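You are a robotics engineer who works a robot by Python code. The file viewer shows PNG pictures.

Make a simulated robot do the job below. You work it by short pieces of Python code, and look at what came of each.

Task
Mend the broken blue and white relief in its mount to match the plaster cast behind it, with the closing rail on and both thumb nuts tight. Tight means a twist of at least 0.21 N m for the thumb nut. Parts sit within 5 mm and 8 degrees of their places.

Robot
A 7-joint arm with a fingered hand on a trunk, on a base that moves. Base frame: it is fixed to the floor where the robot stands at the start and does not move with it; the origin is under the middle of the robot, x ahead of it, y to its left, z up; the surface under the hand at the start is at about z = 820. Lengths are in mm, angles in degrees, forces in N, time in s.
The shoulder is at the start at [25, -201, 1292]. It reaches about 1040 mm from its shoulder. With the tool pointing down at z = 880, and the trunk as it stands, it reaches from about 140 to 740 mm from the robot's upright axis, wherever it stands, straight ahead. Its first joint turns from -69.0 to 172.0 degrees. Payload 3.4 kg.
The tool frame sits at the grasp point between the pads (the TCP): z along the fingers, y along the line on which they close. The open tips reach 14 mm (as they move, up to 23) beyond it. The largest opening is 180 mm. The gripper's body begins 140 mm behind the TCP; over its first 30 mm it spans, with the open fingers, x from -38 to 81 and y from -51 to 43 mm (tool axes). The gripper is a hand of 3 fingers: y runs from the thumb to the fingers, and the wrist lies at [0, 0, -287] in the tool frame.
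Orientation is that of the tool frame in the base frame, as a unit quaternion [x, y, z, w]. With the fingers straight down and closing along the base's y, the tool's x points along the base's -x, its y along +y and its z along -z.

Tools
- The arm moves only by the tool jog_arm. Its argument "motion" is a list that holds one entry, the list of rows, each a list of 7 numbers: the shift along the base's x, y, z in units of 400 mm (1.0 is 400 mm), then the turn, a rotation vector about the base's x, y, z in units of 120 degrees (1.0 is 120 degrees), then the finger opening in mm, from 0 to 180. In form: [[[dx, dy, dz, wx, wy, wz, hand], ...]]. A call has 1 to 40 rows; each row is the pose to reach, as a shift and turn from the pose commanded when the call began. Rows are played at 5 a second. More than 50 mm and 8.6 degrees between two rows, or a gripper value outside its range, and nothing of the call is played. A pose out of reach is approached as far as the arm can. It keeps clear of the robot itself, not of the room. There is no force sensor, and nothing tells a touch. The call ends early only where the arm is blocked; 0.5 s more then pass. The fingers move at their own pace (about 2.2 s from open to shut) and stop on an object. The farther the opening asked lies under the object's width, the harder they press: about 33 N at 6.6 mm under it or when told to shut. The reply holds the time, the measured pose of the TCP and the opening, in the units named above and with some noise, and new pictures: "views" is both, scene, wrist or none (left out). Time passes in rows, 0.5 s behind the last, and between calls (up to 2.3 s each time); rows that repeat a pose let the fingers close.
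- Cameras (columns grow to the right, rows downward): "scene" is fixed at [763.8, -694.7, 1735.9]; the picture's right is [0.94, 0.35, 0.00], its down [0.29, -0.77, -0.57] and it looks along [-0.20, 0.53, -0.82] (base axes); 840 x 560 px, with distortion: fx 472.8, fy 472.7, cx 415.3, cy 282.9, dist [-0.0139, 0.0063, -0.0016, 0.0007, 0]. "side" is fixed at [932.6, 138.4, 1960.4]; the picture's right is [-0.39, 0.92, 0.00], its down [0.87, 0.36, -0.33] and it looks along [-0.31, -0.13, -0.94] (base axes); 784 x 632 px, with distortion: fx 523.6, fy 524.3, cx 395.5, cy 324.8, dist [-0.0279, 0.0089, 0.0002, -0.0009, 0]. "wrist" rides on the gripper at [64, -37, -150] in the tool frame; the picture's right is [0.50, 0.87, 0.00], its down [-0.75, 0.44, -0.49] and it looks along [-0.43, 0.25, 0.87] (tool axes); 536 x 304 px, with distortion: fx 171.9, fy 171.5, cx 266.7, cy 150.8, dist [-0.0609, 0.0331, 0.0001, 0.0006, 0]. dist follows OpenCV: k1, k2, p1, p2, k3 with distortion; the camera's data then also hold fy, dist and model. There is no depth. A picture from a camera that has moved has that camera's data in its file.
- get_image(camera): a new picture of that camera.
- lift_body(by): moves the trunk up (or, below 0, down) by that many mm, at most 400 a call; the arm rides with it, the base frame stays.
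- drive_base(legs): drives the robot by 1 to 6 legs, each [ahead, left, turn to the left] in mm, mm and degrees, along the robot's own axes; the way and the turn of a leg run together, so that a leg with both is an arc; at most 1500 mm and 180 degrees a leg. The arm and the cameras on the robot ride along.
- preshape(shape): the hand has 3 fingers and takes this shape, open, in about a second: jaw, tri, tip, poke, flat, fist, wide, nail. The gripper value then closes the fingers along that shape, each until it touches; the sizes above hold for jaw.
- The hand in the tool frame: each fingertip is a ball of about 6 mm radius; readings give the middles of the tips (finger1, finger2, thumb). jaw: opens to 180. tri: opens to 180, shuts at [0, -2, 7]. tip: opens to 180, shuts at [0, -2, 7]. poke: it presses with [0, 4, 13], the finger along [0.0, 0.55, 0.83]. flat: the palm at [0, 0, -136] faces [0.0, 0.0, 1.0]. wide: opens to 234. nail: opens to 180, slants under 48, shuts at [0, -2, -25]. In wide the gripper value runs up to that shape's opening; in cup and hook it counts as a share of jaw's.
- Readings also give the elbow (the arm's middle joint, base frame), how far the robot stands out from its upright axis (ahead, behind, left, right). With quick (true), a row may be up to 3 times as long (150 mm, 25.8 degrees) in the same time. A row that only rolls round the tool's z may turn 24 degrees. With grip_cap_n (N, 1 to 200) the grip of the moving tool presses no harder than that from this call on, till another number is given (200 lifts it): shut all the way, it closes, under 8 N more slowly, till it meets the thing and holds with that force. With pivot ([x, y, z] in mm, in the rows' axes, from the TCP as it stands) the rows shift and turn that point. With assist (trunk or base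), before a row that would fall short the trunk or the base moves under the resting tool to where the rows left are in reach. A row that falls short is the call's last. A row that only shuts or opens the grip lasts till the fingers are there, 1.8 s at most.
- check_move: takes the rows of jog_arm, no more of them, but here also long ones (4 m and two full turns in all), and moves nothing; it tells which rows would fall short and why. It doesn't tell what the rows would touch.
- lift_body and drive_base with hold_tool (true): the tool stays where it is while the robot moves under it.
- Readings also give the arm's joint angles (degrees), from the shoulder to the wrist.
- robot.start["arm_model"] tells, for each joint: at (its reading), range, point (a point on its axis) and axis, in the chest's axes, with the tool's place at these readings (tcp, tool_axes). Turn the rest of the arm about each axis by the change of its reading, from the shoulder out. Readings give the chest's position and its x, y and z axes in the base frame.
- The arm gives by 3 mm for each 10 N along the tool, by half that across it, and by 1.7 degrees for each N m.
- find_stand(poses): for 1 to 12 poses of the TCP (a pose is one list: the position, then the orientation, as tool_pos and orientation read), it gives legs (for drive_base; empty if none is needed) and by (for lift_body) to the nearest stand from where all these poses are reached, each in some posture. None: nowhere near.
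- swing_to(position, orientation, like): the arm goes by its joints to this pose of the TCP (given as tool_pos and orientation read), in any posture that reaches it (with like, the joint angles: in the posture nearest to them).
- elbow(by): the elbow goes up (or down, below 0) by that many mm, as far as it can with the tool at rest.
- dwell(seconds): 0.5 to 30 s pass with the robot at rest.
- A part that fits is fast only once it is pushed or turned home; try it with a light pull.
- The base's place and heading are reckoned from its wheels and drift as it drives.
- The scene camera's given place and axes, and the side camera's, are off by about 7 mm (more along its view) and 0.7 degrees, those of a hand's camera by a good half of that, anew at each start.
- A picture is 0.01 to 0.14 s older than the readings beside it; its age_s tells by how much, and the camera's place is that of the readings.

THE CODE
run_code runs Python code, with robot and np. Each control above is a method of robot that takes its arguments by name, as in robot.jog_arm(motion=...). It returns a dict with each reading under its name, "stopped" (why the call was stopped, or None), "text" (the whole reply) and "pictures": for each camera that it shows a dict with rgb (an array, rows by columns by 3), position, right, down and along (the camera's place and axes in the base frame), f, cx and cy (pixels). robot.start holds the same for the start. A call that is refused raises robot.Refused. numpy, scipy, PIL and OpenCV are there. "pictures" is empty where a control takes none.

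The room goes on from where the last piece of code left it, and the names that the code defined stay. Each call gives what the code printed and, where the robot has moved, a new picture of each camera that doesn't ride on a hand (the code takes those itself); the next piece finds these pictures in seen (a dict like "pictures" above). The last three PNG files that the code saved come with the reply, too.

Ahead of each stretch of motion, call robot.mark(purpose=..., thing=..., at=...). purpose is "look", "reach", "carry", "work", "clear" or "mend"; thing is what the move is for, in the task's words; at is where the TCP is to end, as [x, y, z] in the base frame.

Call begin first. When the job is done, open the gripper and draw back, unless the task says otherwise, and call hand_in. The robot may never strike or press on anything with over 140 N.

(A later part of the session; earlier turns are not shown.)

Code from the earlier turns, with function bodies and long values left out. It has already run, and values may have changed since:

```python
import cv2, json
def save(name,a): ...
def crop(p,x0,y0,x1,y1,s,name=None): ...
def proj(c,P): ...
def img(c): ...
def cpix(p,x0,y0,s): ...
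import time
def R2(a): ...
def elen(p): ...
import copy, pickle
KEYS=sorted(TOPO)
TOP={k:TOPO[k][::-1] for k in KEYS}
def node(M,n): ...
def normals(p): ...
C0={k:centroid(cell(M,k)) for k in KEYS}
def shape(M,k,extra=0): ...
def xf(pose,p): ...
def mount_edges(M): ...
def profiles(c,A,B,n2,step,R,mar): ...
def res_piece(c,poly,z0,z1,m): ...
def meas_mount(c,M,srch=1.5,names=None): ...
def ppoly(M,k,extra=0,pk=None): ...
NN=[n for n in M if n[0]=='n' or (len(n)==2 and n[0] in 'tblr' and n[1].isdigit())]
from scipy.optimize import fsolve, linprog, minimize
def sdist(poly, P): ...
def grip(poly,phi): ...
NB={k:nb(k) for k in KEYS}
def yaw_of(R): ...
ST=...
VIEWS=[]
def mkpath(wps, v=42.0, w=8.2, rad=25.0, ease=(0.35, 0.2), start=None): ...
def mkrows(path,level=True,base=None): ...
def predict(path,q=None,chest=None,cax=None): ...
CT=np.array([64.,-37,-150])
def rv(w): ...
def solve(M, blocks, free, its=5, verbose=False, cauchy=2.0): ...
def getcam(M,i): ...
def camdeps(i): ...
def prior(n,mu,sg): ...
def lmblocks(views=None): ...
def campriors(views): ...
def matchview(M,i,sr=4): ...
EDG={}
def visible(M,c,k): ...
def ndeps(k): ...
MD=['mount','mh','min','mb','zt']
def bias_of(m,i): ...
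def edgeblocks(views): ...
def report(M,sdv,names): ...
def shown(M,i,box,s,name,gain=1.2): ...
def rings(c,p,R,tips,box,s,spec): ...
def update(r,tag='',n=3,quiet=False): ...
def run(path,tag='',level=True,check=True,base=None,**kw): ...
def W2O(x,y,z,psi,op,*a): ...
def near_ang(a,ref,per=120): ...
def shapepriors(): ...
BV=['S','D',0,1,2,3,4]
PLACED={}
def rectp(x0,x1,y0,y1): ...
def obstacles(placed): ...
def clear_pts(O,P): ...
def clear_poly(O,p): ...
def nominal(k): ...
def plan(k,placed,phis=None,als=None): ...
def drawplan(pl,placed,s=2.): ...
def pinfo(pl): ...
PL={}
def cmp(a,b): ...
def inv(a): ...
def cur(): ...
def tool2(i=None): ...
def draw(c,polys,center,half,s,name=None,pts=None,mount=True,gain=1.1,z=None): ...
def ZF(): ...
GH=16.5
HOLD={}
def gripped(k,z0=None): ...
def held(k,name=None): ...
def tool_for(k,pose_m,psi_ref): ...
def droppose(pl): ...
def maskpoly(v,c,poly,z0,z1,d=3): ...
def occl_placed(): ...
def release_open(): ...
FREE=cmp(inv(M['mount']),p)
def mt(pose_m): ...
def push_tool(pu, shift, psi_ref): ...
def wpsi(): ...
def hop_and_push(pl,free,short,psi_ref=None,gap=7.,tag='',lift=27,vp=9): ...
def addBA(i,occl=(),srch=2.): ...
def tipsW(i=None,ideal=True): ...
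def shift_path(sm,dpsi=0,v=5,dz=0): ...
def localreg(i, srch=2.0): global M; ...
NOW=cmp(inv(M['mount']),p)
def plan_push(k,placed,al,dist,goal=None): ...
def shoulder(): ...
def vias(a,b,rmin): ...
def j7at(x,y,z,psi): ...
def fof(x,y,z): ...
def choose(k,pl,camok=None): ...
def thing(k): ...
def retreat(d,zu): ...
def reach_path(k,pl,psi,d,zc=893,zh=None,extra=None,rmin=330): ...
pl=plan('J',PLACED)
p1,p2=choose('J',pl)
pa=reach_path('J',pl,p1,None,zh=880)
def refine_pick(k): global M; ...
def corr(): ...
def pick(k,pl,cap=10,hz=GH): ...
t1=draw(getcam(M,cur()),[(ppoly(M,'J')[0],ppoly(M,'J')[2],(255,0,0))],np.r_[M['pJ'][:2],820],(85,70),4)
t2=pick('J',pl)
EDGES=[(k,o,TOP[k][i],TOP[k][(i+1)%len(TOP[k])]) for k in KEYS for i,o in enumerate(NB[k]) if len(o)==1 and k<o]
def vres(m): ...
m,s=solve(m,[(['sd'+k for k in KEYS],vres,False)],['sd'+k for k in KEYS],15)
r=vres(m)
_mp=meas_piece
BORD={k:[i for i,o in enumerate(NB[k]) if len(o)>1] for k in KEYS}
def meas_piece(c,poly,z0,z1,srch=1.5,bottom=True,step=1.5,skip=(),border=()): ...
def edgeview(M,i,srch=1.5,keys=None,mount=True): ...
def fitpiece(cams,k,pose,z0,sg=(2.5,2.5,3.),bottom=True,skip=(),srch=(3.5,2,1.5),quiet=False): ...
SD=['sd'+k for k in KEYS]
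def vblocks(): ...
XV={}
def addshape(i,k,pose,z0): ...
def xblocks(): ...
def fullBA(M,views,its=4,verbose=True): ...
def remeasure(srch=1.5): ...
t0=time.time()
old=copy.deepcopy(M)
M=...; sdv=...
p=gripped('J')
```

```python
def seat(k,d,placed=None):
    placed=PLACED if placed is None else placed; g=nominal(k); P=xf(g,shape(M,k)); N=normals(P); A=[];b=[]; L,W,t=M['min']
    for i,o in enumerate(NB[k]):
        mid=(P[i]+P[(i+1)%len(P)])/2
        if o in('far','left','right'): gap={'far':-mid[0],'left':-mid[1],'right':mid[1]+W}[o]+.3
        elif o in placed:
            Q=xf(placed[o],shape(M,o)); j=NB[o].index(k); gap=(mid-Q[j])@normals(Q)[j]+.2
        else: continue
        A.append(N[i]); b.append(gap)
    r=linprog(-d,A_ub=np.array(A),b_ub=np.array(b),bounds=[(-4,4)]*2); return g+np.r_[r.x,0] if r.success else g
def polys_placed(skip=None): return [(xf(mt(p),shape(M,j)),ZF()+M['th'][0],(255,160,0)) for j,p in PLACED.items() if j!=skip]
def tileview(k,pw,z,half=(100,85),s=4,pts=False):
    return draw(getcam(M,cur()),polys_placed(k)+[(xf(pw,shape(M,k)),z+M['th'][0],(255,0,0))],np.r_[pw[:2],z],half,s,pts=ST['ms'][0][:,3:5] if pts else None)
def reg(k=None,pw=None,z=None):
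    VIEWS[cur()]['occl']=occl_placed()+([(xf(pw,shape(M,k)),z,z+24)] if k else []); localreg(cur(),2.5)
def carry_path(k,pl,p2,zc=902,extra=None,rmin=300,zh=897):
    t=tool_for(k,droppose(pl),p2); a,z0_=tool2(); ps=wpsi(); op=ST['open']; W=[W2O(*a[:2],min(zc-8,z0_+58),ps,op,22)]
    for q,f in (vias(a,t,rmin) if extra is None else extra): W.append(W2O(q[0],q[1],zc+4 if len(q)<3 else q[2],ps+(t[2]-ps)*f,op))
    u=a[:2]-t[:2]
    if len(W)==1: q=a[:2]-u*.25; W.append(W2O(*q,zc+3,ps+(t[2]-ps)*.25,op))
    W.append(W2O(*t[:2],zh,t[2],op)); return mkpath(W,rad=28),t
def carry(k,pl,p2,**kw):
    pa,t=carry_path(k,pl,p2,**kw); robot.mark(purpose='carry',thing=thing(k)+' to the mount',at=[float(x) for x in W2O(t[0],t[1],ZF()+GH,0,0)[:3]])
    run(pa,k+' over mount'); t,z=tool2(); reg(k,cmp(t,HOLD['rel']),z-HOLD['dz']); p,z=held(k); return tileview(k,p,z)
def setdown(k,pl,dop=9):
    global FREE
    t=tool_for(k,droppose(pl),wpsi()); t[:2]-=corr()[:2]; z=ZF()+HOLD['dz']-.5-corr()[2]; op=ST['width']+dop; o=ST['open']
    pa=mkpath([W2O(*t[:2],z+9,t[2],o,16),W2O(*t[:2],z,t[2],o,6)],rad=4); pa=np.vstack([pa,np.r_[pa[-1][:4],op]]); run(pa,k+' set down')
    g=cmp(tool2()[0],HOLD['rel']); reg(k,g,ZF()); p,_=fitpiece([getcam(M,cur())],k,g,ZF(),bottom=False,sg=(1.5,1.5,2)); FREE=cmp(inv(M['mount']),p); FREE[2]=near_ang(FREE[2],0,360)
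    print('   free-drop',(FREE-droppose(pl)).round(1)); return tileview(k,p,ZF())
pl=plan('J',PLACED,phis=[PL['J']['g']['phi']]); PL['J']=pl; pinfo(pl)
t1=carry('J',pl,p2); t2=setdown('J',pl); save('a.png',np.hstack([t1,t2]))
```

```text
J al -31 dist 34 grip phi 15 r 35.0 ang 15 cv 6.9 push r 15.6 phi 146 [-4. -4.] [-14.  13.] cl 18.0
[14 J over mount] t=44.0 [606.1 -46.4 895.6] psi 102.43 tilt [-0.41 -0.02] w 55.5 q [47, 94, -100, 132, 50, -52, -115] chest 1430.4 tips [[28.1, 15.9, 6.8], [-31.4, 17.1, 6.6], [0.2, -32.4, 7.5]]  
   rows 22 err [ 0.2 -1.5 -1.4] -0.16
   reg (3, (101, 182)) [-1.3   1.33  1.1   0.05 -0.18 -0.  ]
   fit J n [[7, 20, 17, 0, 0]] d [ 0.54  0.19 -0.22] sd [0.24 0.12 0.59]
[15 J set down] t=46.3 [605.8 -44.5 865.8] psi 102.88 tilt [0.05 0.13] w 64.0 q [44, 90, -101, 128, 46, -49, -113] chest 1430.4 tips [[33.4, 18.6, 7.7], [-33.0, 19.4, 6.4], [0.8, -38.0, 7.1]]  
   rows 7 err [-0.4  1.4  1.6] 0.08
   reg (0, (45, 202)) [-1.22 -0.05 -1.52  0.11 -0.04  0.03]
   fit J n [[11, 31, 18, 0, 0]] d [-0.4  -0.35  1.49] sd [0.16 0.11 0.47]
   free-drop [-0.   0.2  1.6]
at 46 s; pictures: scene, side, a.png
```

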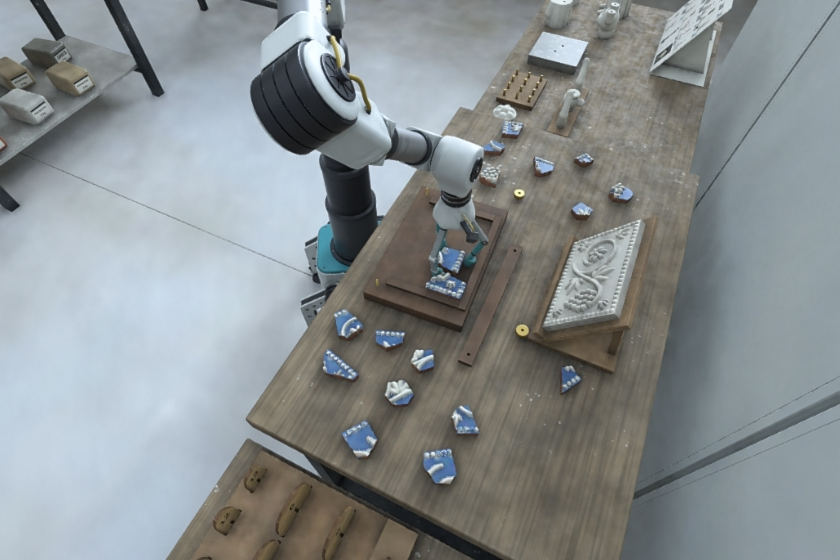

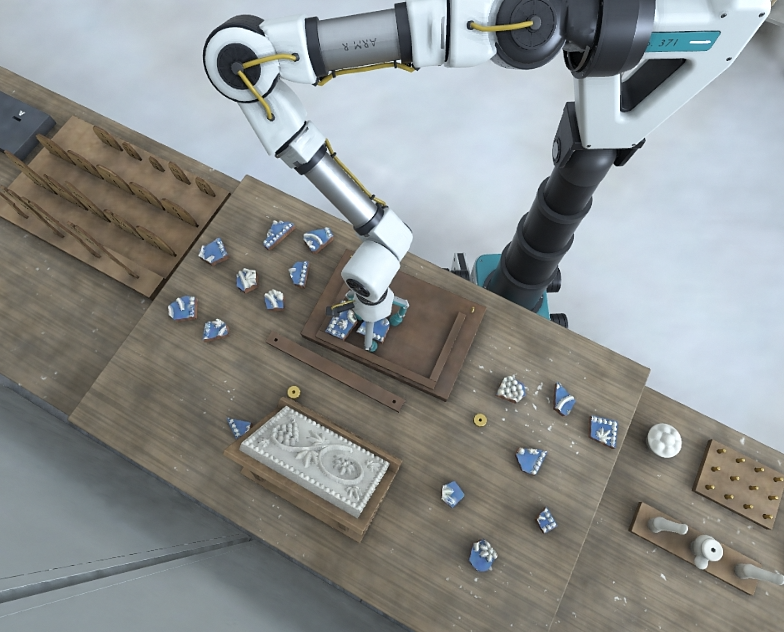

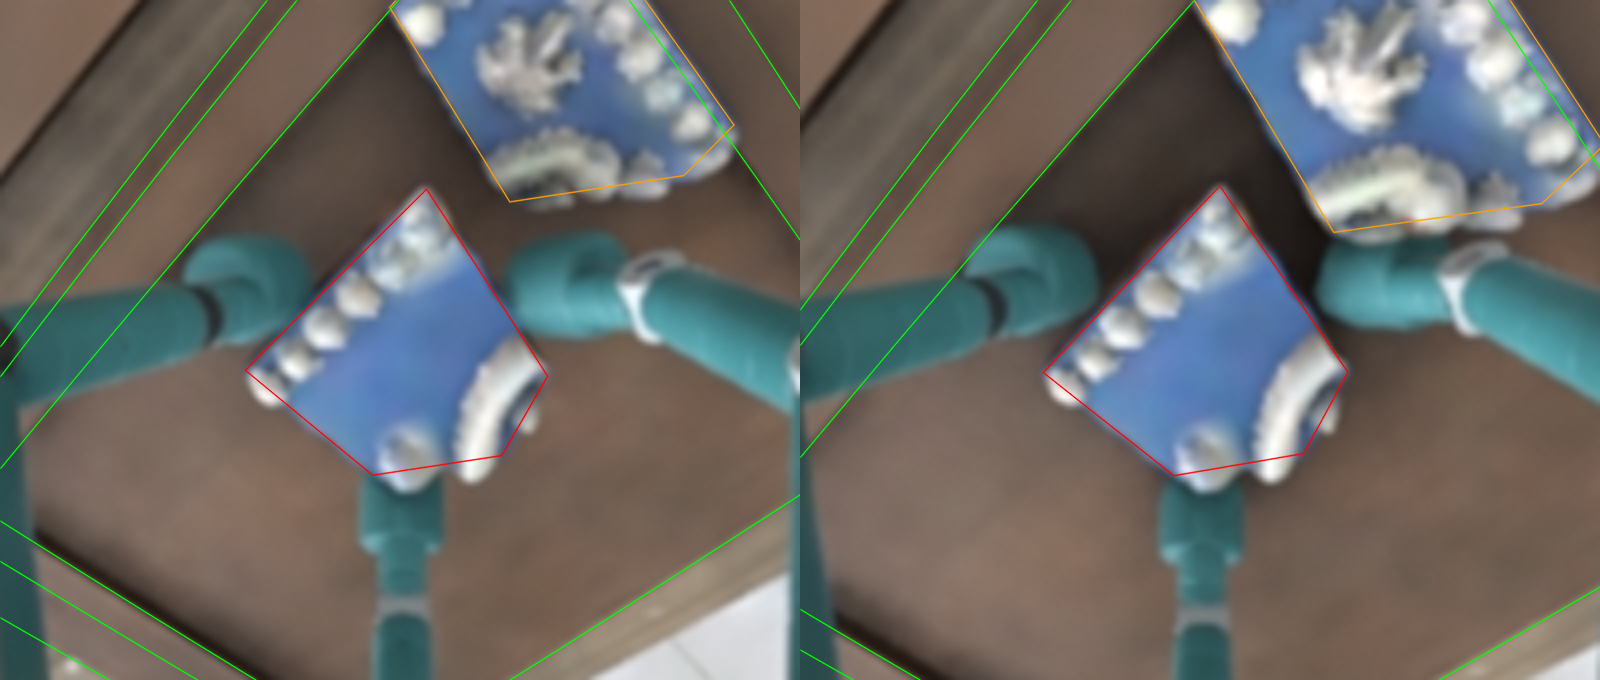

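```python
def adopt():
    i=cur(); v=VIEWS[i]; d=M['v%d'%i]; ST['pos']=v['position']-v['tR']@CT+d[:3]; ST['R']=rv(d[3:])@v['tR']; ST['psi']=near_ang(yaw_of(ST['R']),ST['psi'],360)
def corr(): return np.zeros(3)
def vprior(i): v=VIEWS[i]; return prior('v%d'%i,v.get('mu',np.zeros(6)),v.get('sg',[.9]*3+[.12]*3))
def run(path,tag='',level=True,check=True,base=None,**kw):
    rows=mkrows(path,level,base); assert len(rows)<=40,len(rows)
    if check:
        c=robot.check_move(motion=[rows]); ST['chk']=c
        if 'every row is in reach' not in c['text']: print('CHECK:',c['text']); raise RuntimeError('check')
    dist=np.linalg.norm(path[-1][:3]-ST['pos'])+abs(path[-1][3]-ST['psi'])
    r=robot.jog_arm(motion=[rows],**kw); ST['open']=path[-1][4]; ST['psi']=path[-1][3]; ST['aim']=np.array(path[-1])
    v=update(r,tag,quiet=True); e=ST['pos']-path[-1][:3]; sp=.7+.002*dist; w=.81/(.81+sp*sp) if np.abs(e).max()<3.5 else 0
    v['mu']=np.r_[-e*w,0,0,0]; v['sg']=[.9*np.sqrt(1-w)+.1]*3+[.12]*3; M['v%d'%cur()]=v['mu'].copy()
    extra=[l for l in r['text'].split('\n') if l.split(':')[0] not in r]
    print('[%d %s] t=%.1f rows %d'%(cur(),tag,r['time_s'],len(rows)),ST['pos'].round(1),'psi %.1f'%ST['psi'],'err',e.round(1),round(ST['psi']-path[-1][3],2),'tilt',np.degrees(ST['R'][:2,2]).round(1),'w',r['width'],'q',ST['q'].round().astype(int).tolist(),r['stopped'] or '',extra or '')
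    adopt()
    if r['stopped'] or extra: raise RuntimeError('stopped')
    return v
def localreg(i,srch=2.):
    global M
    was=i in BV; n=addBA(i,VIEWS[i].get('occl',()),srch)
    if not was: BV.remove(i)
    M,s=solve(M,lmblocks([i])+edgeblocks([i])+[vprior(i)],['v%d'%i],4); print('   reg',n,M['v%d'%i].round(2))
    if i==cur(): adopt()
def refine_pick(k):
    global M
    i=cur(); n=addBA(i,occl_placed(),2.5); old=M['p'+k].copy(); vs=[j for j in BV if k in EDG[j]['p'] and j!=i]
    B=lmblocks([i])+edgeblocks([i])+[b for b in edgeblocks(vs) if 'p'+k in b[0]]+[vprior(i),prior('p'+k,old,[2,2,3])]
    M,s=solve(M,B,['v%d'%i,'p'+k],4); print('   pick view',n,'v',M['v%d'%i].round(2),'shard moved',(M['p'+k]-old).round(2),'sd',s['p'+k].round(2)); adopt()
    return draw(getcam(M,cur()),[(ppoly(M,k)[0],ppoly(M,k)[2],(255,0,0))],np.r_[M['p'+k][:2],820],(85,70),4)
SV=[.9]*3+[.12]*3; adopt()
def push_tool(pu,shift,psi_ref):
    t=mt(np.r_[pu['cen']+shift,pu['phi']-30]); t[2]=near_ang(t[2],psi_ref,120); return t
def push_psi(pu):
    ps=wpsi(); j=ST['q'][6]; p=near_ang(mt(np.r_[0,0,pu['phi']-30])[2],ps)
    return min((p+120*n for n in(-1,0,1) if abs(j-(p+120*n-ps))<158),key=lambda x:abs(x-ps))
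def hop_push(k,pl,short=3.,gap=8.,lift=27,vp=9,psi=None,go=True):
    global NOW
    pu=pl['pu']; t0_,z0_=tool2(); ps=wpsi(); off=FREE[:2]-nominal(k)[:2]; op=2*(pu['r']-6); op0=ST['open']; zp=ZF()+GH+.5; goal=seat(k,pu['d'])
    ts=push_tool(pu,off-pu['d']*gap,push_psi(pu) if psi is None else psi); te=push_tool(pu,goal[:2]-nominal(k)[:2]-pu['d']*short,ts[2]); zu=ZF()+GH+lift
    a=np.r_[t0_[:2],ps]; mid=a+(ts-a)*.12
    pa=mkpath([W2O(*t0_[:2],zu,ps,op0,15),W2O(*mid[:2],zu+1,mid[2],op0,20),W2O(*ts[:2],zu,ts[2],op,24),W2O(*ts[:2],zp,ts[2],op,13),W2O(*te[:2],zp,te[2],op,vp)],rad=4)
    if not go: return pa
    robot.mark(purpose='work',thing='slide '+thing(k)+' home',at=[float(x) for x in pa[-1][:3]]); run(pa,k+' slid')
    return look(k,goal-np.r_[pu['d']*short,0],pu)
def look(k,guess,pu,sg=(2,2,2.5)):
    global NOW
    reg(k,mt(guess),ZF()); sk=[i for i,o in enumerate(NB[k]) if o in PLACED]
    p,s=fitpiece([getcam(M,cur())],k,mt(guess),ZF(),bottom=False,sg=sg,skip=sk,srch=(4,2.5,1.5)); NOW=cmp(inv(M['mount']),p); NOW[2]=near_ang(NOW[2],0,360); ST['nowsd']=s
    print('   to seat',(seat(k,pu['d'])-NOW).round(1),'vs nominal',(NOW-nominal(k)).round(1),'tips',np.sort(sdist(xf(p,shape(M,k)),tipsW()[:,:2])[0])[:2].round(1)); return tileview(k,p,ZF(),pts=True)
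def finish(k,pl,over=1.2,shift=None,rot=None):
    pu=pl['pu']; goal=seat(k,pu['d']); t,z=tool2(); tm=cmp(inv(M['mount']),t); dth=np.clip(-NOW[2],-3,3)*(abs(NOW[2])>.7) if rot is None else rot
    s=goal[:2]-NOW[:2]+pu['d']*over if shift is None else np.array(shift); q=NOW[:2]+s+R2(dth)@(tm[:2]-NOW[:2]); w=xf(M['mount'],q)
    run(mkpath([W2O(*w,ZF()+GH+.5,wpsi()+dth,ST['open'],4)],ease=(.7,.35)),k+' home',level=False); im=look(k,goal,pu,sg=(1,1,1.2)); PLACED[k]=NOW.copy(); return im
PLACED['K']=cmp(inv(M['mount']),M['x9K']); print(PLACED['K']-nominal('K'), seat('J',pl['pu']['d'])-nominal('J'))
t1=hop_push('J',pl); save('a.png',t1)
```

```text
[ 0.86502332 -0.95467871  0.10466886] [ 0.66665905 -1.8576154   0.        ]
[16 J slid] t=49.7 rows 14 [595.5 -40.3 865.8] psi 113.7 err [-0.3  0.2 -0. ] 0.08 tilt [ 0.3 -0.2] w 18.9 q [42, 90, -100, 130, 44, -49, -122]  
   reg (2, (49, 246)) [-0.57  1.73  0.53 -0.04 -0.05  0.32]
   fit J n [[0, 74, 10, 0, 0]] d [0.42 1.41 3.87] sd [0.06 0.15 0.23]
   to seat [ 2.2 -2.9 -3.9] vs nominal [-1.5  1.1  3.9] tips [ 6.9 10.3]
at 50 s; pictures: scene, side, a.png
```

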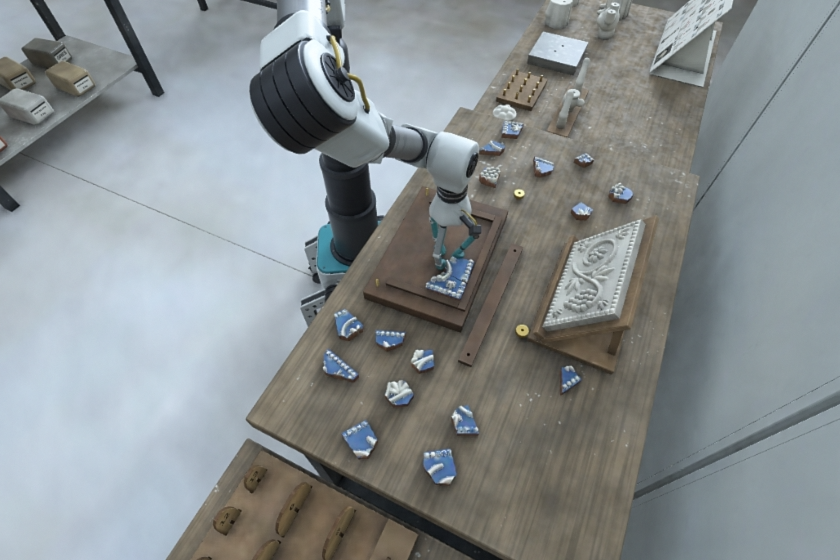

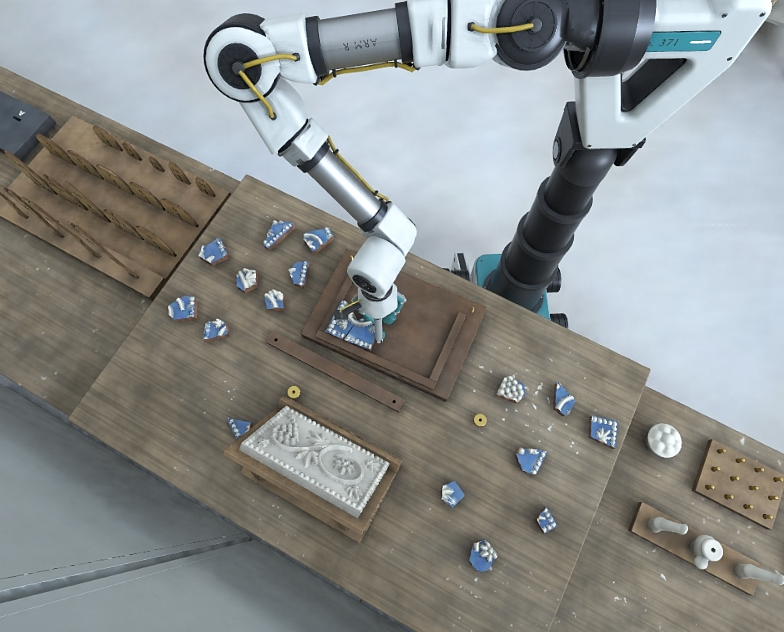

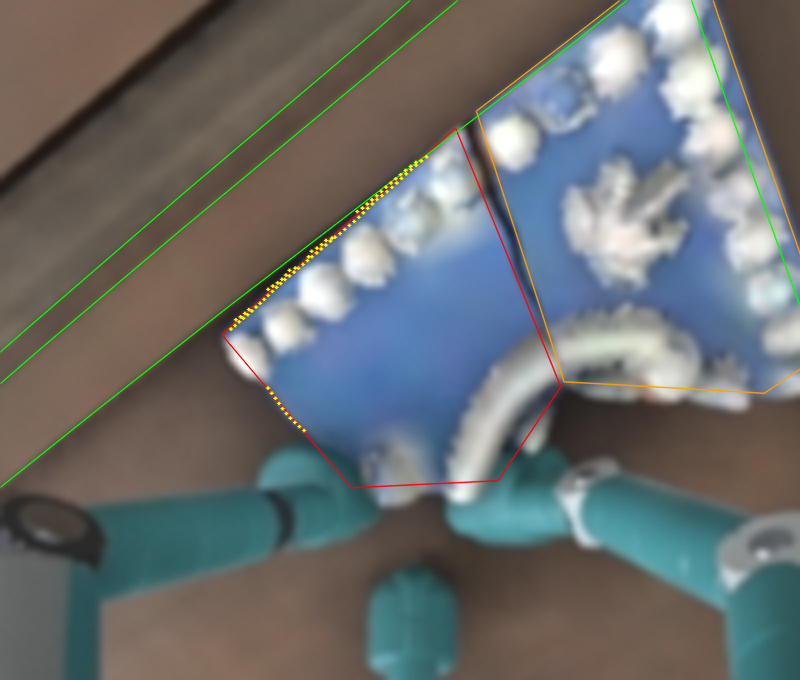

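```python
t1=finish('J',pl,rot=-3.9); save('a.png',t1)
```

```text
[17 J home] t=50.9 rows 3 [600.9 -38.  866.4] psi 109.6 err [1.1 1.7 0.5] -0.53 tilt [0.1 0.1] w 18.8 q [42, 90, -99, 129, 45, -49, -119]  
   reg (2, (54, 244)) [-1.87 -0.11  0.11 -0.08 -0.16  0.31]
   fit J n [[0, 74, 10, 0, 0]] d [-0.38  1.09  0.18] sd [0.06 0.15 0.23]
   to seat [ 0.4 -1.1 -0.2] vs nominal [ 0.3 -0.8  0.2] tips [ 6.9 10. ]
at 51 s; pictures: scene, side, a.png
```

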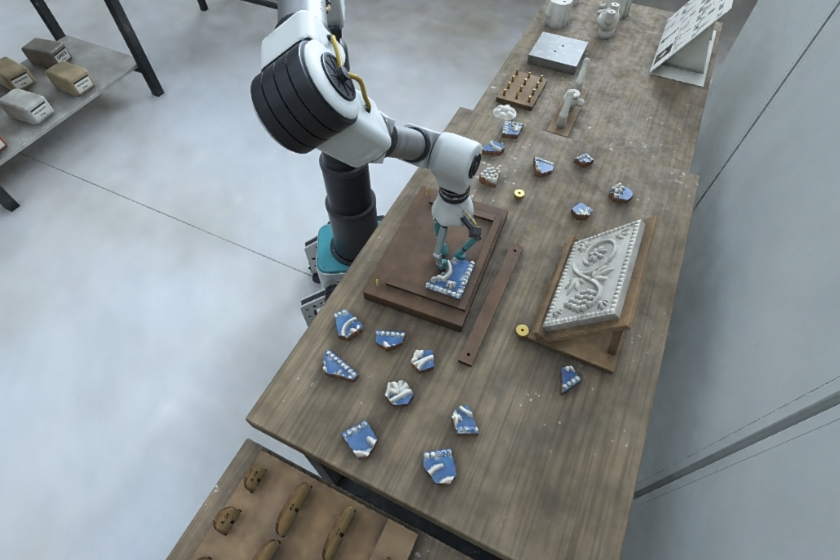

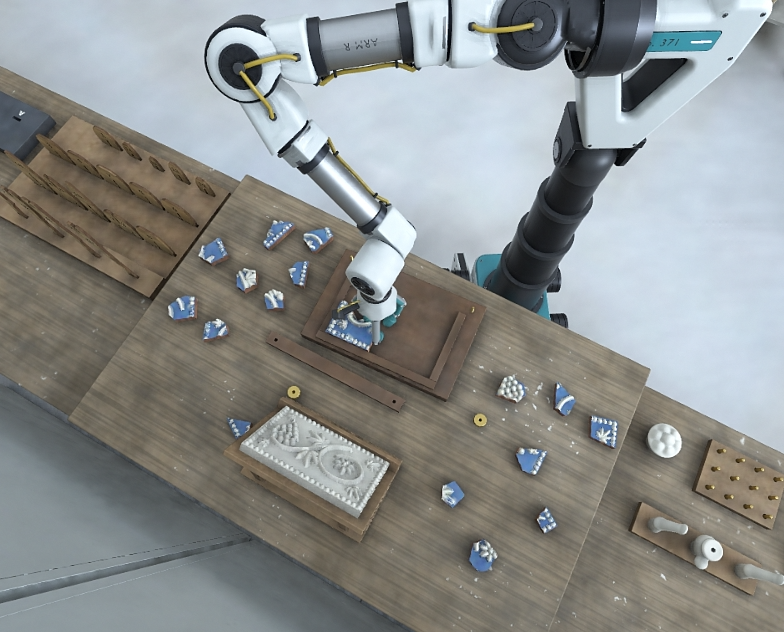

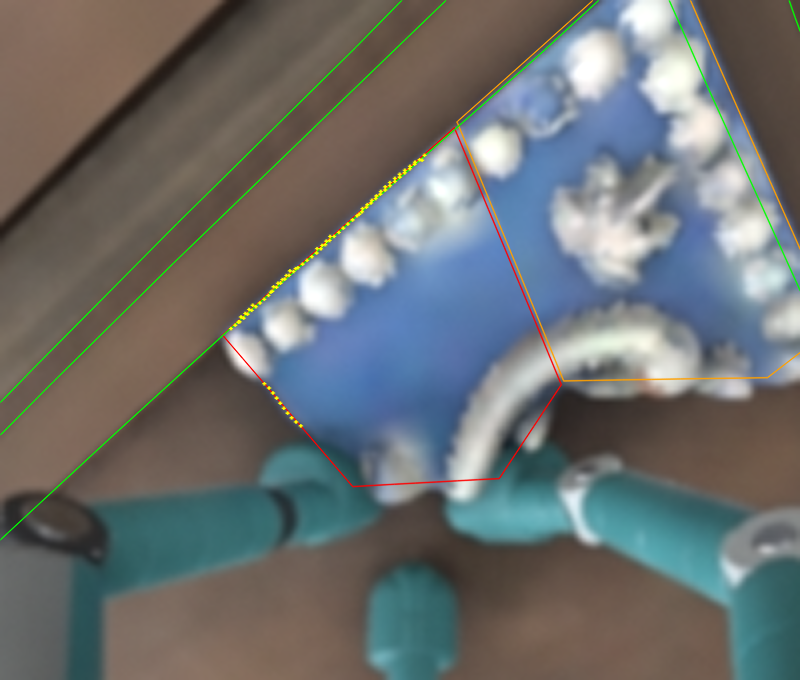

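```python
M['st2']=M['st1'].copy(); ST['stand']=2
for i in range(11,len(VIEWS)): VIEWS[i]['stand']=2; M['v%d'%i]=np.zeros(6)
_sp2=shapepriors
def shapepriors(): return [b for b in _sp2() if b[0]!=['gap'] and b[0]!=['bias']]+[prior('gap',[.05],.03),prior('bias',[0,0,0],.3)]
for i in(14,16,17): BV.append(i) if i not in BV else None
addshape(17,'J',mt(PLACED['J']),ZF()); addshape(15,'J',mt(FREE),ZF())
M,sdv=fullBA(M,BV,3); report(M,sdv,['W','st1','st2','v12','v14','v16','v17','bias','size','gap','mount','mh','min']); adopt()
def seat(k,d,placed=None):
    placed=PLACED if placed is None else placed; g=nominal(k); P=xf(g,shape(M,k)); N=normals(P); A=[];b=[]; L,W,t=M['min']
    for i,o in enumerate(NB[k]):
        mid=(P[i]+P[(i+1)%len(P)])/2; slack=0 if np.linalg.norm(P[i]-mid)>8 else .8
        if o in('far','left','right'): gap={'far':-mid[0],'left':-mid[1],'right':mid[1]+W}[o]+.3
        elif o in placed:
            Q=xf(placed[o],shape(M,o)); j=NB[o].index(k); gap=(mid-Q[j])@normals(Q)[j]
        else: continue
        A.append(N[i]); b.append(gap+slack)
    r=linprog(-d,A_ub=np.array(A),b_ub=np.array(b),bounds=[(-4,4)]*2); return g+np.r_[r.x,0] if r.success else g
for k,i in(('K',9),('J',17)):
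    localreg(i); p,_=fitpiece([getcam(M,i)],k,mt(PLACED[k]),ZF(),bottom=False,skip=[j for j,o in enumerate(NB[k]) if o=='K']); PLACED[k]=cmp(inv(M['mount']),p); print(k,(PLACED[k]-nominal(k)).round(2))
pl=plan('Q',PLACED); PL['Q']=pl; pinfo(pl); p1,p2=choose('Q',pl)
pa=reach_path('Q',pl,p1,PL['J']['pu']['d']); print(len(pa),predict(pa).round()[::4]); print(robot.check_move(motion=[mkrows(pa)])['text']); save('a.png',drawplan(pl,PLACED))
```

```text
0 5147 0.784 2.482
1 5147 0.56 0.61
2 5147 0.547 0.158
W [-1.91 -1.79 -2.66  0.06 -0.09 -0.51] +- [0.49 0.59 0.48 0.04 0.04 0.1 ]
st1 [-0.53 -3.69  0.29] +- [0.84 0.82 0.1 ]
st2 [-1.87 -2.65  0.3 ] +- [0.91 0.88 0.12]
v12 [ 0.45 -0.25  0.35  0.01 -0.09 -0.24] +- [0.71 0.72 0.34 0.07 0.08 0.07]
v14 [-0.14  0.53  0.58  0.01 -0.05 -0.  ] +- [0.49 0.49 0.31 0.05 0.08 0.06]
v16 [ 0.41  0.8  -0.06  0.09 -0.05  0.08] +- [0.5  0.51 0.29 0.05 0.07 0.06]
v17 [-0.73 -1.08 -0.31 -0.04 -0.11  0.21] +- [0.49 0.5  0.29 0.05 0.07 0.06]
bias [ 0.04 -0.05  0.02] +- [0.03 0.03 0.04]
size [168.1  249.62] +- [0.53 0.58]
gap [0.07] +- [0.03]
mount [667.41 105.9   -1.71] +- [0.75 0.72 0.09]
mh [28.61  8.61] +- [0.12 0.12]
min [170.46 252.21  17.32] +- [0.29 0.3  0.07]
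   reg (0, (0, 199)) [-0.06  0.33 -0.   -0.1  -0.    0.02]
   fit K n [[0, 108, 61, 0, 2]] d [-0.27 -1.65  0.02] sd [0.08 0.06 0.13]
K [ 0.65 -1.71  0.12]
   reg (4, (54, 249)) [-0.73 -1.1  -0.34 -0.01 -0.09  0.25]
   fit J n [[0, 72, 10, 0, 0]] d [-0.05 -1.68  0.01] sd [0.06 0.15 0.23]
J [ 0.25 -1.55  0.2 ]
Q al 51 dist 32 grip phi 62 r 25.4 ang 28 cv 6.3 push r 17.3 phi -130 [ 48. -33.] [-10.  11.] cl 2.7
   psi options [(np.float64(24.0), np.float64(71.7), np.float64(29.8), -97, -33), (np.float64(32.5), np.float64(-48.3), np.float64(-90.2), 23, 87)] ik 0.0 0.0
17 [[  42.   90.  -99.  129.   46.  -49. -119.    0.]
 [  48.   79.  -93.  128.   53.  -62. -109.    0.]
 [  55.   56.  -88.  112.   61.  -73.  -96.    0.]
 [  60.   32.  -85.   84.   66.  -76.  -90.    0.]
 [  64.   13.  -85.   55.   70.  -75.  -94.    0.]]
every row is in reach
fingertips at the last pose, as now bent (base frame): [[837.0, 426.0, 871.0], [847.0, 451.0, 871.0], [865.0, 430.0, 871.0]]
at 51 s; pictures: scene, side, a.png
```

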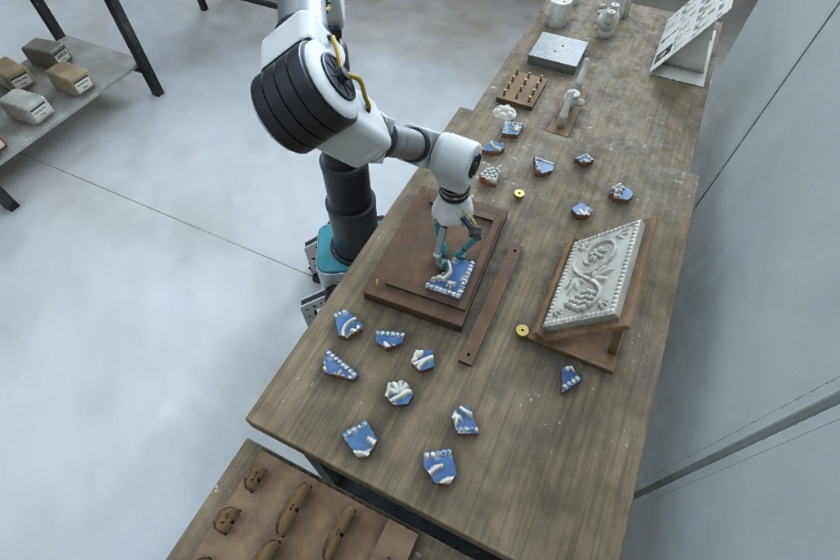

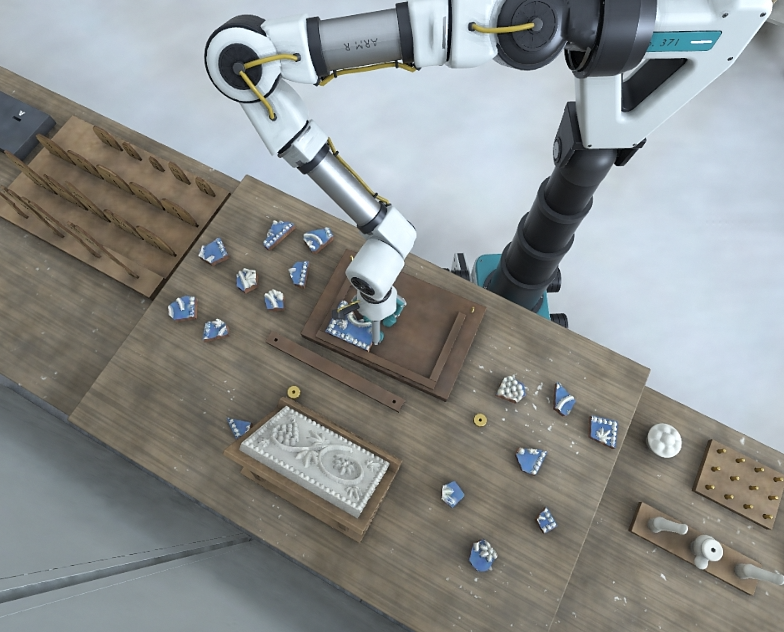

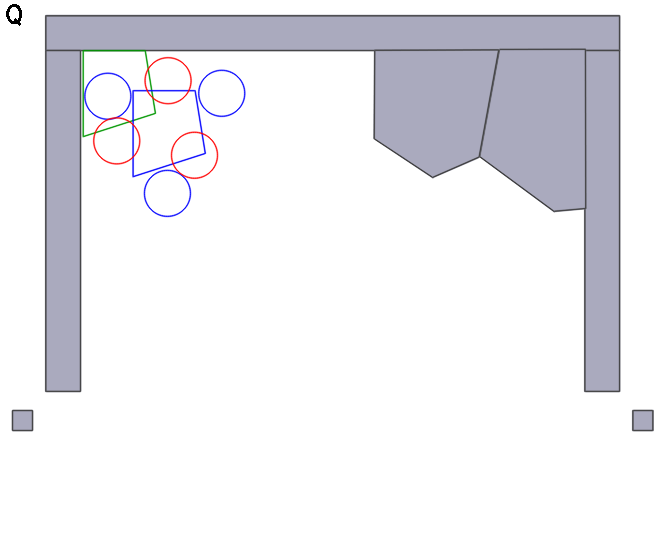

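```python
PH=19.5  # TCP over the floor when pushing
def hop_push(k,pl,short=3.5,gap=8.,lift=27,vp=9,psi=None,go=True):
    global NOW
    pu=pl['pu']; t0_,z0_=tool2(); ps=wpsi(); off=FREE[:2]-nominal(k)[:2]; op=2*(pu['r']-6); op0=ST['open']; zp=ZF()+PH; goal=seat(k,pu['d'])
    ts=push_tool(pu,off-pu['d']*gap,push_psi(pu) if psi is None else psi); te=push_tool(pu,goal[:2]-nominal(k)[:2]-pu['d']*short,ts[2]); zu=ZF()+GH+lift
    a=np.r_[t0_[:2],ps]; mid=a+(ts-a)*.12
    pa=mkpath([W2O(*t0_[:2],zu,ps,op0,15),W2O(*mid[:2],zu+1,mid[2],op0,20),W2O(*ts[:2],zu,ts[2],op,24),W2O(*ts[:2],zp,ts[2],op,13),W2O(*te[:2],zp,te[2],op,vp)],rad=4)
    if not go: return pa
    robot.mark(purpose='work',thing='slide '+thing(k)+' home',at=[float(x) for x in pa[-1][:3]]); run(pa,k+' slid')
    return look(k,goal-np.r_[pu['d']*short,0],pu)
def finish(k,pl,over=1.2,shift=None,rot=None):
    pu=pl['pu']; goal=seat(k,pu['d']); t,z=tool2(); tm=cmp(inv(M['mount']),t); dth=np.clip(-NOW[2],-5,5)*(abs(NOW[2])>.7) if rot is None else rot
    s=goal[:2]-NOW[:2]+pu['d']*over if shift is None else np.array(shift); q=NOW[:2]+s+R2(dth)@(tm[:2]-NOW[:2]); w=xf(M['mount'],q)
    run(mkpath([W2O(*w,z,wpsi()+dth,ST['open'],4)],ease=(.7,.35)),k+' home',level=False); im=look(k,goal,pu,sg=(1,1,1.2)); PLACED[k]=NOW.copy(); return im
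def fetch(k,pl,pa):
    robot.mark(purpose='reach',thing=thing(k),at=[float(pa[-1][0]),float(pa[-1][1]),float(M['zt'][0]+GH)]); run(pa,'over '+k); t1=refine_pick(k); t2=pick(k,pl); return np.hstack([t1,t2])
def gripok(pl): return np.abs(np.linalg.norm(ST['tips'][:,:2],axis=1).mean()-(pl['g']['r']-2))<2.5
t=fetch('Q',pl,pa); save('a.png',t)
if gripok(pl):
    t1=carry('Q',pl,p2); t2=setdown('Q',pl); save('b.png',np.hstack([t1,t2]))
```

```text
[18 over Q] t=54.8 rows 17 [848.2 436.9 878. ] psi 71.5 err [ 0.2 -1.7 -0.4] 0.12 tilt [-0.7 -0.1] w 48.2 q [64, 14, -84, 57, 69, -76, -93]  
   pick view (18, (149, 0)) v [ 1.86 -1.1   0.11  0.18 -0.12 -0.01] shard moved [ 1.24 -0.54  8.1 ] sd [0.26 0.24 1.44]
[19 Q gripped] t=58.5 rows 8 [849.6 438.2 835.3] psi 79.5 err [ 0.2 -0.  -1.1] -0.04 tilt [ 0.1 -0.2] w 36.7 q [62, 10, -86, 49, 69, -71, -104]  
   fit Q n [[0, 0, 4, 7]] d [-0.59  1.63 -0.69] sd [0.32 0.39 2.08]
   r pred 25.4, tips [21.6 23.  23.2] dz 16.0
[20 Q over mount] t=62.9 rows 16 [628.9  66.  898.3] psi 30.2 err [-0.1  0.8  1.3] 0.02 tilt [ 0.1 -0.4] w 37.8 q [38, 79, -83, 132, 51, -67, -34]  
   reg (10, (9, 118)) [ 1.07  0.55 -0.18 -0.17  0.03  0.15]
   fit Q n [[2, 0, 4, 7]] d [-0.05 -0.66  0.5 ] sd [0.38 0.27 1.24]
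[21 Q set down] t=65.4 rows 7 [628.   64.2 863.7] psi 29.6 err [-1.1 -1.7 -0.4] -0.02 tilt [-0.1  0.2] w 47.8 q [36, 76, -84, 128, 48, -63, -34]  
   reg (8, (0, 357)) [ 0.69  1.03  0.89 -0.34 -0.05  0.47]
   fit Q n [[2, 0, 6, 6]] d [-0.16 -0.03  0.91] sd [0.42 0.25 1.4 ]
   free-drop [-0.6 -0.8  0.9]
at 65 s; pictures: scene, side, a.png, b.png
```

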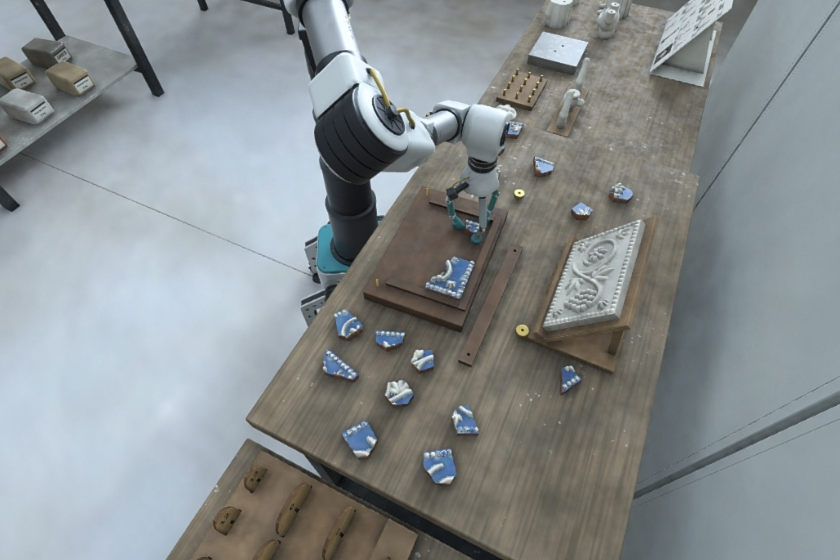

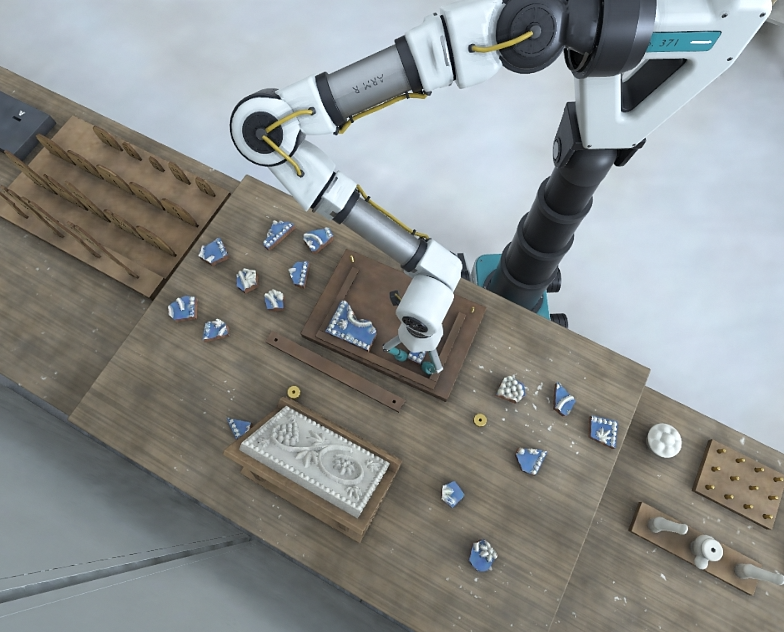

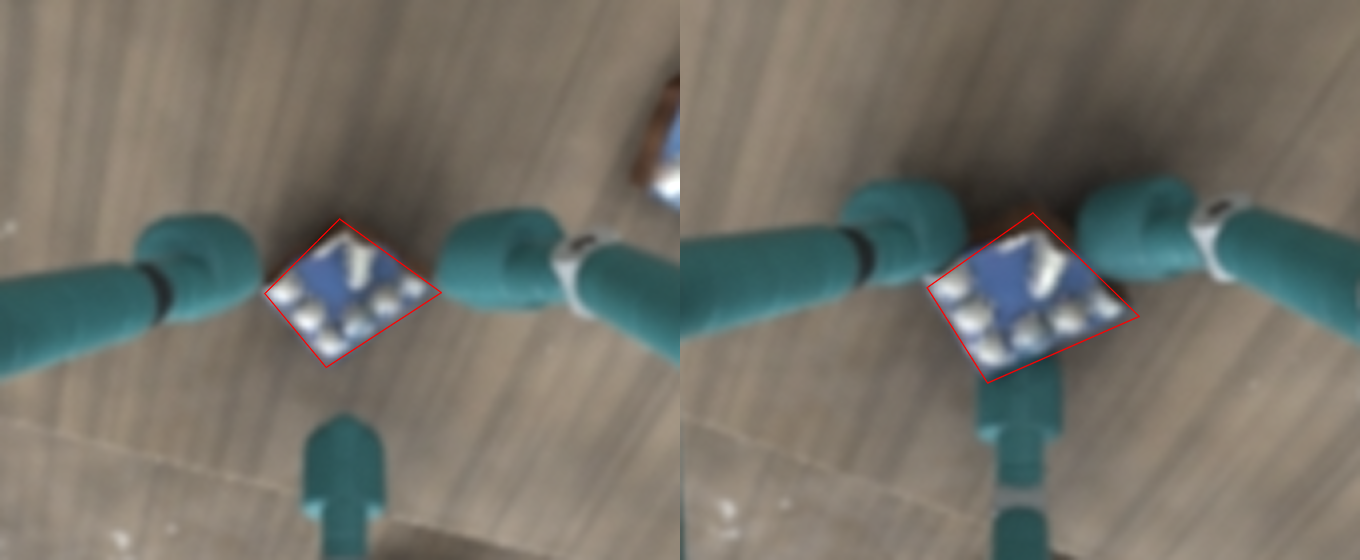

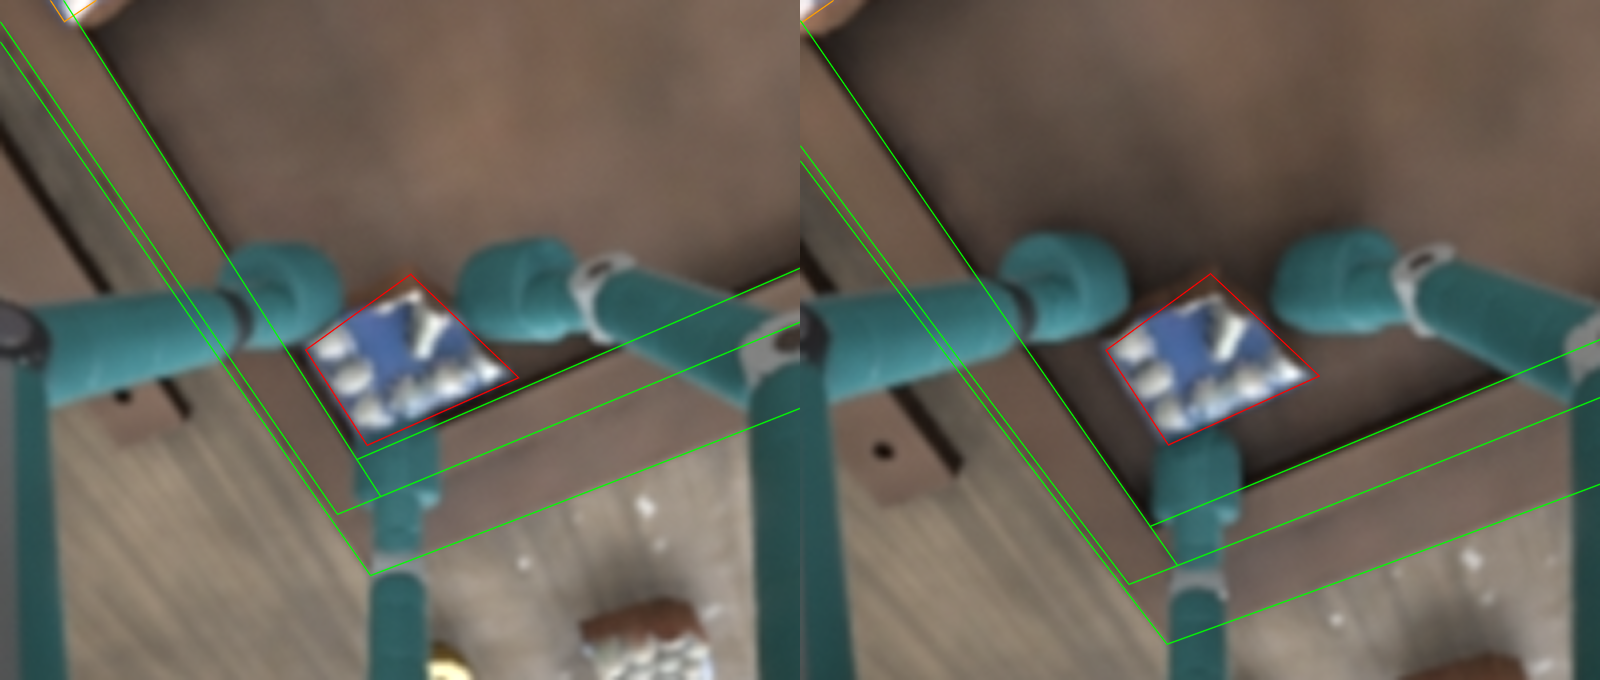

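```python
T=[]
for i in(18,20,21):
    c=getcam(M,i); T.append(np.clip(crop(c,232,105,302,175,8)*1.3,0,255))
save('a.png',np.hstack(T)); print([ (i,np.bincount(EDG[i]['p']['Q'][:,0].astype(int))) for i in BV if 'Q' in EDG[i]['p']], TOP['Q'], shape(M,'Q').round(1), elen(shape(M,'Q')).round(1))
```

```text
[('S', array([0, 6, 5])), ('D', array([0, 2, 3])), (2, array([0, 2])), (18, array([11,  2,  2,  4]))] ['TL', 'l3', 1, 't1'] [[ 18.3  14.8]
 [-24.7  14.8]
 [-13.1 -21.3]
 [ 18.3 -16.2]] [43.  37.9 31.8 31. ]
at 65 s; pictures: a.png
```

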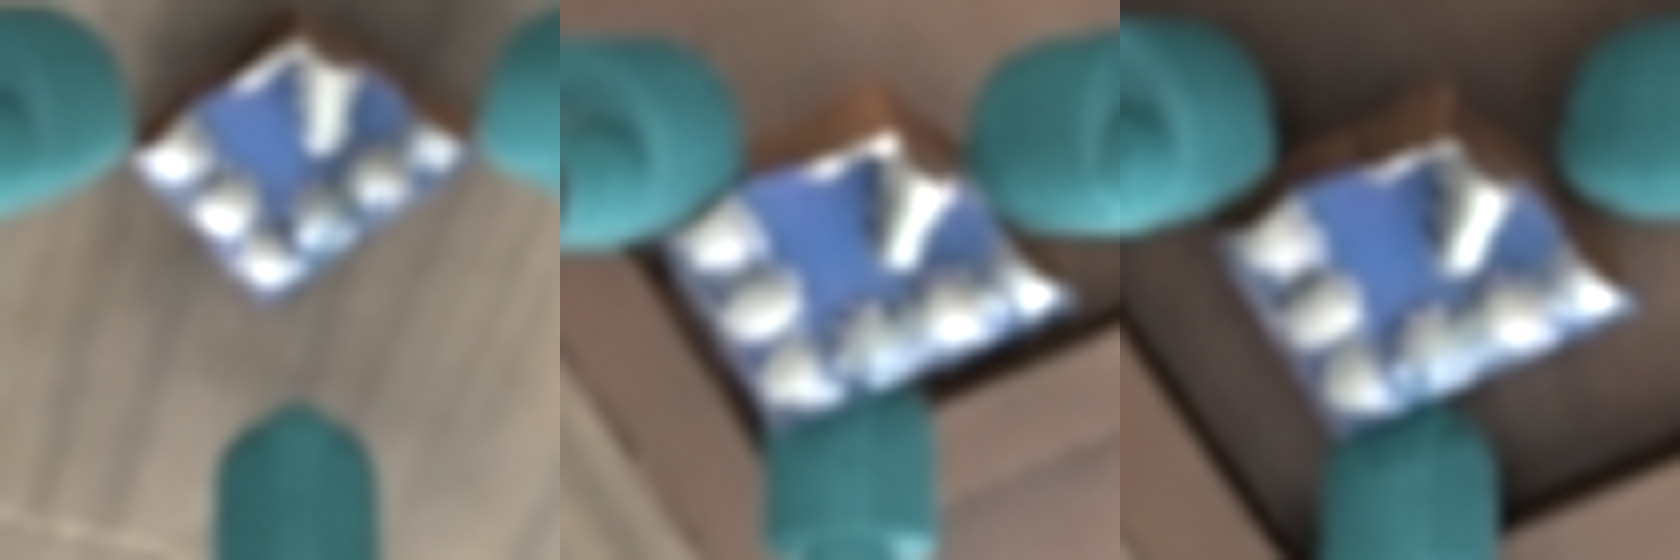

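```python
CORN=[]  # (view, shard, node, level, uv)
for i,d in{18:{'TL':(265,307),'t1':(130,155),'l3':(470,152),1:(297,10)},21:{'TL':(218,437),'t1':(95,235),'l3':(520,303),1:(330,80)}}.items():
    for n,p_ in d.items(): CORN.append((i,'Q',n,0 if n==1 else 1,cpix(p_,232,105,8)))
XV[21,'Q']=(getcam(M,21),np.zeros((0,8)),ZF(),mt(FREE)); M['x21Q']=mt(FREE); addshape(21,'Q',mt(FREE),ZF())
def cblocks():
    B=[]
    for i,k,n,lv,uv in CORN:
        if (i,k) in XV:
            c,_,z0,_=XV[i,k]; pk='x%d%s'%(i,k); B.append(([pk]+ndeps(k),(lambda m,c=c,z=z0+lv*M['th'][0],pk=pk,k=k,n=n,uv=uv:(proj(c,np.r_[xf(m[pk],shape(m,k))[TOP[k].index(n)],z])-uv)/.4),True))
        else: B.append((camdeps(i)+['p'+k,'zt','th']+ndeps(k),(lambda m,i=i,k=k,n=n,lv=lv,uv=uv:(proj(getcam(m,i),np.r_[ppoly(m,k)[0][TOP[k].index(n)],ppoly(m,k)[1+lv]])-uv)/.4),True))
    return B
_vb=vblocks
def vblocks(): return [(d,(lambda m,f=f:f(m)*.15/.35),True) for d,f,_ in _vb()]+cblocks()
old=copy.deepcopy(M); M,sdv=fullBA(M,BV,4); remeasure(); M,sdv=fullBA(M,BV,3)
report(M,sdv,['W','st2','bias','size','mount','mh','min']); print({n:(M[n]-old[n]).round(1) for n in NN if np.abs(M[n]-old[n]).max()>.5}); print(elen(shape(M,'Q')).round(1), vres(M).round(1))
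localreg(21); p,_=fitpiece([getcam(M,21)],'Q',M['x21Q'],ZF(),bottom=False,sg=(1,1,1)); FREE=cmp(inv(M['mount']),p); save('a.png',tileview('Q',p,ZF(),pts=True,s=6))
```

```text
0 5366 0.569 2.791
1 5366 0.557 1.169
2 5366 0.555 0.329
3 5366 0.555 0.098
0 5442 0.559 1.119
1 5442 0.555 0.366
2 5442 0.556 0.077
W [-2.02 -2.22 -2.7   0.08 -0.1  -0.6 ] +- [0.44 0.47 0.46 0.04 0.04 0.07]
st2 [-2.08 -2.78  0.23] +- [0.88 0.86 0.1 ]
bias [ 0.04 -0.05  0.01] +- [0.03 0.03 0.04]
size [168.23 249.03] +- [0.48 0.53]
mount [667.19 105.99  -1.67] +- [0.74 0.7  0.08]
mh [28.64  8.61] +- [0.12 0.12]
min [170.43 252.29  17.32] +- [0.28 0.27 0.07]
{'n1': array([-0.2,  4.6]), 'n2': array([-1.4, -0.3]), 'n8': array([0.4, 0.6]), 'n9': array([0.7, 0.3]), 'n10': array([0.6, 0.8]), 'n11': array([0.1, 0.6]), 'n12': array([0.9, 1. ]), 'n13': array([1. , 0.2]), 'n14': array([0.6, 0.3]), 'n15': array([-0.7, -0.9]), 'n18': array([-0.5,  0.1]), 'n21': array([0.5, 0.6]), 'n22': array([ 0.9, -0.1]), 't1': array([-1.]), 't2': array([2.8]), 't3': array([1.6]), 't4': array([0.9]), 'l3': array([0.5])}
[42.4 33.3 31.5 31.9] [-0.2  0.   0.1 -0.  -0.1 -0.2 -0.2  0.1 -0.   0.1  0.2 -0.1  0.1  0.1 -0.1  0.1  0.1  0.   0.1 -0.1 -0.1  0.1  0.2  0.2  0.  -0.   0.   0.   0.1  0.   0.1 -0.1  0.  -0.  -0.2  0.3  0.2 -0.1 -0.1
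  0.1  0.1  0.1  0.   0.1 -0.   0.1  0.1  0.  -0.   0.  -0.1 -0.1  0.  -0.2 -0.1 -0.1 -0.  -0.  -0.1  0.1 -0.1  0.1 -0.   0.  -0.1 -0.   0.   0.  -0.1 -0.  -0.1  0.2  0.   0.1  0.1 -0.2]
   reg (8, (0, 364)) [ 0.43  1.52  1.01 -0.37 -0.06  0.5 ]
   fit Q n [[2, 0, 9, 5]] d [-0.26  0.27 -0.66] sd [0.44 0.21 0.88]
at 65 s; pictures: a.png
```

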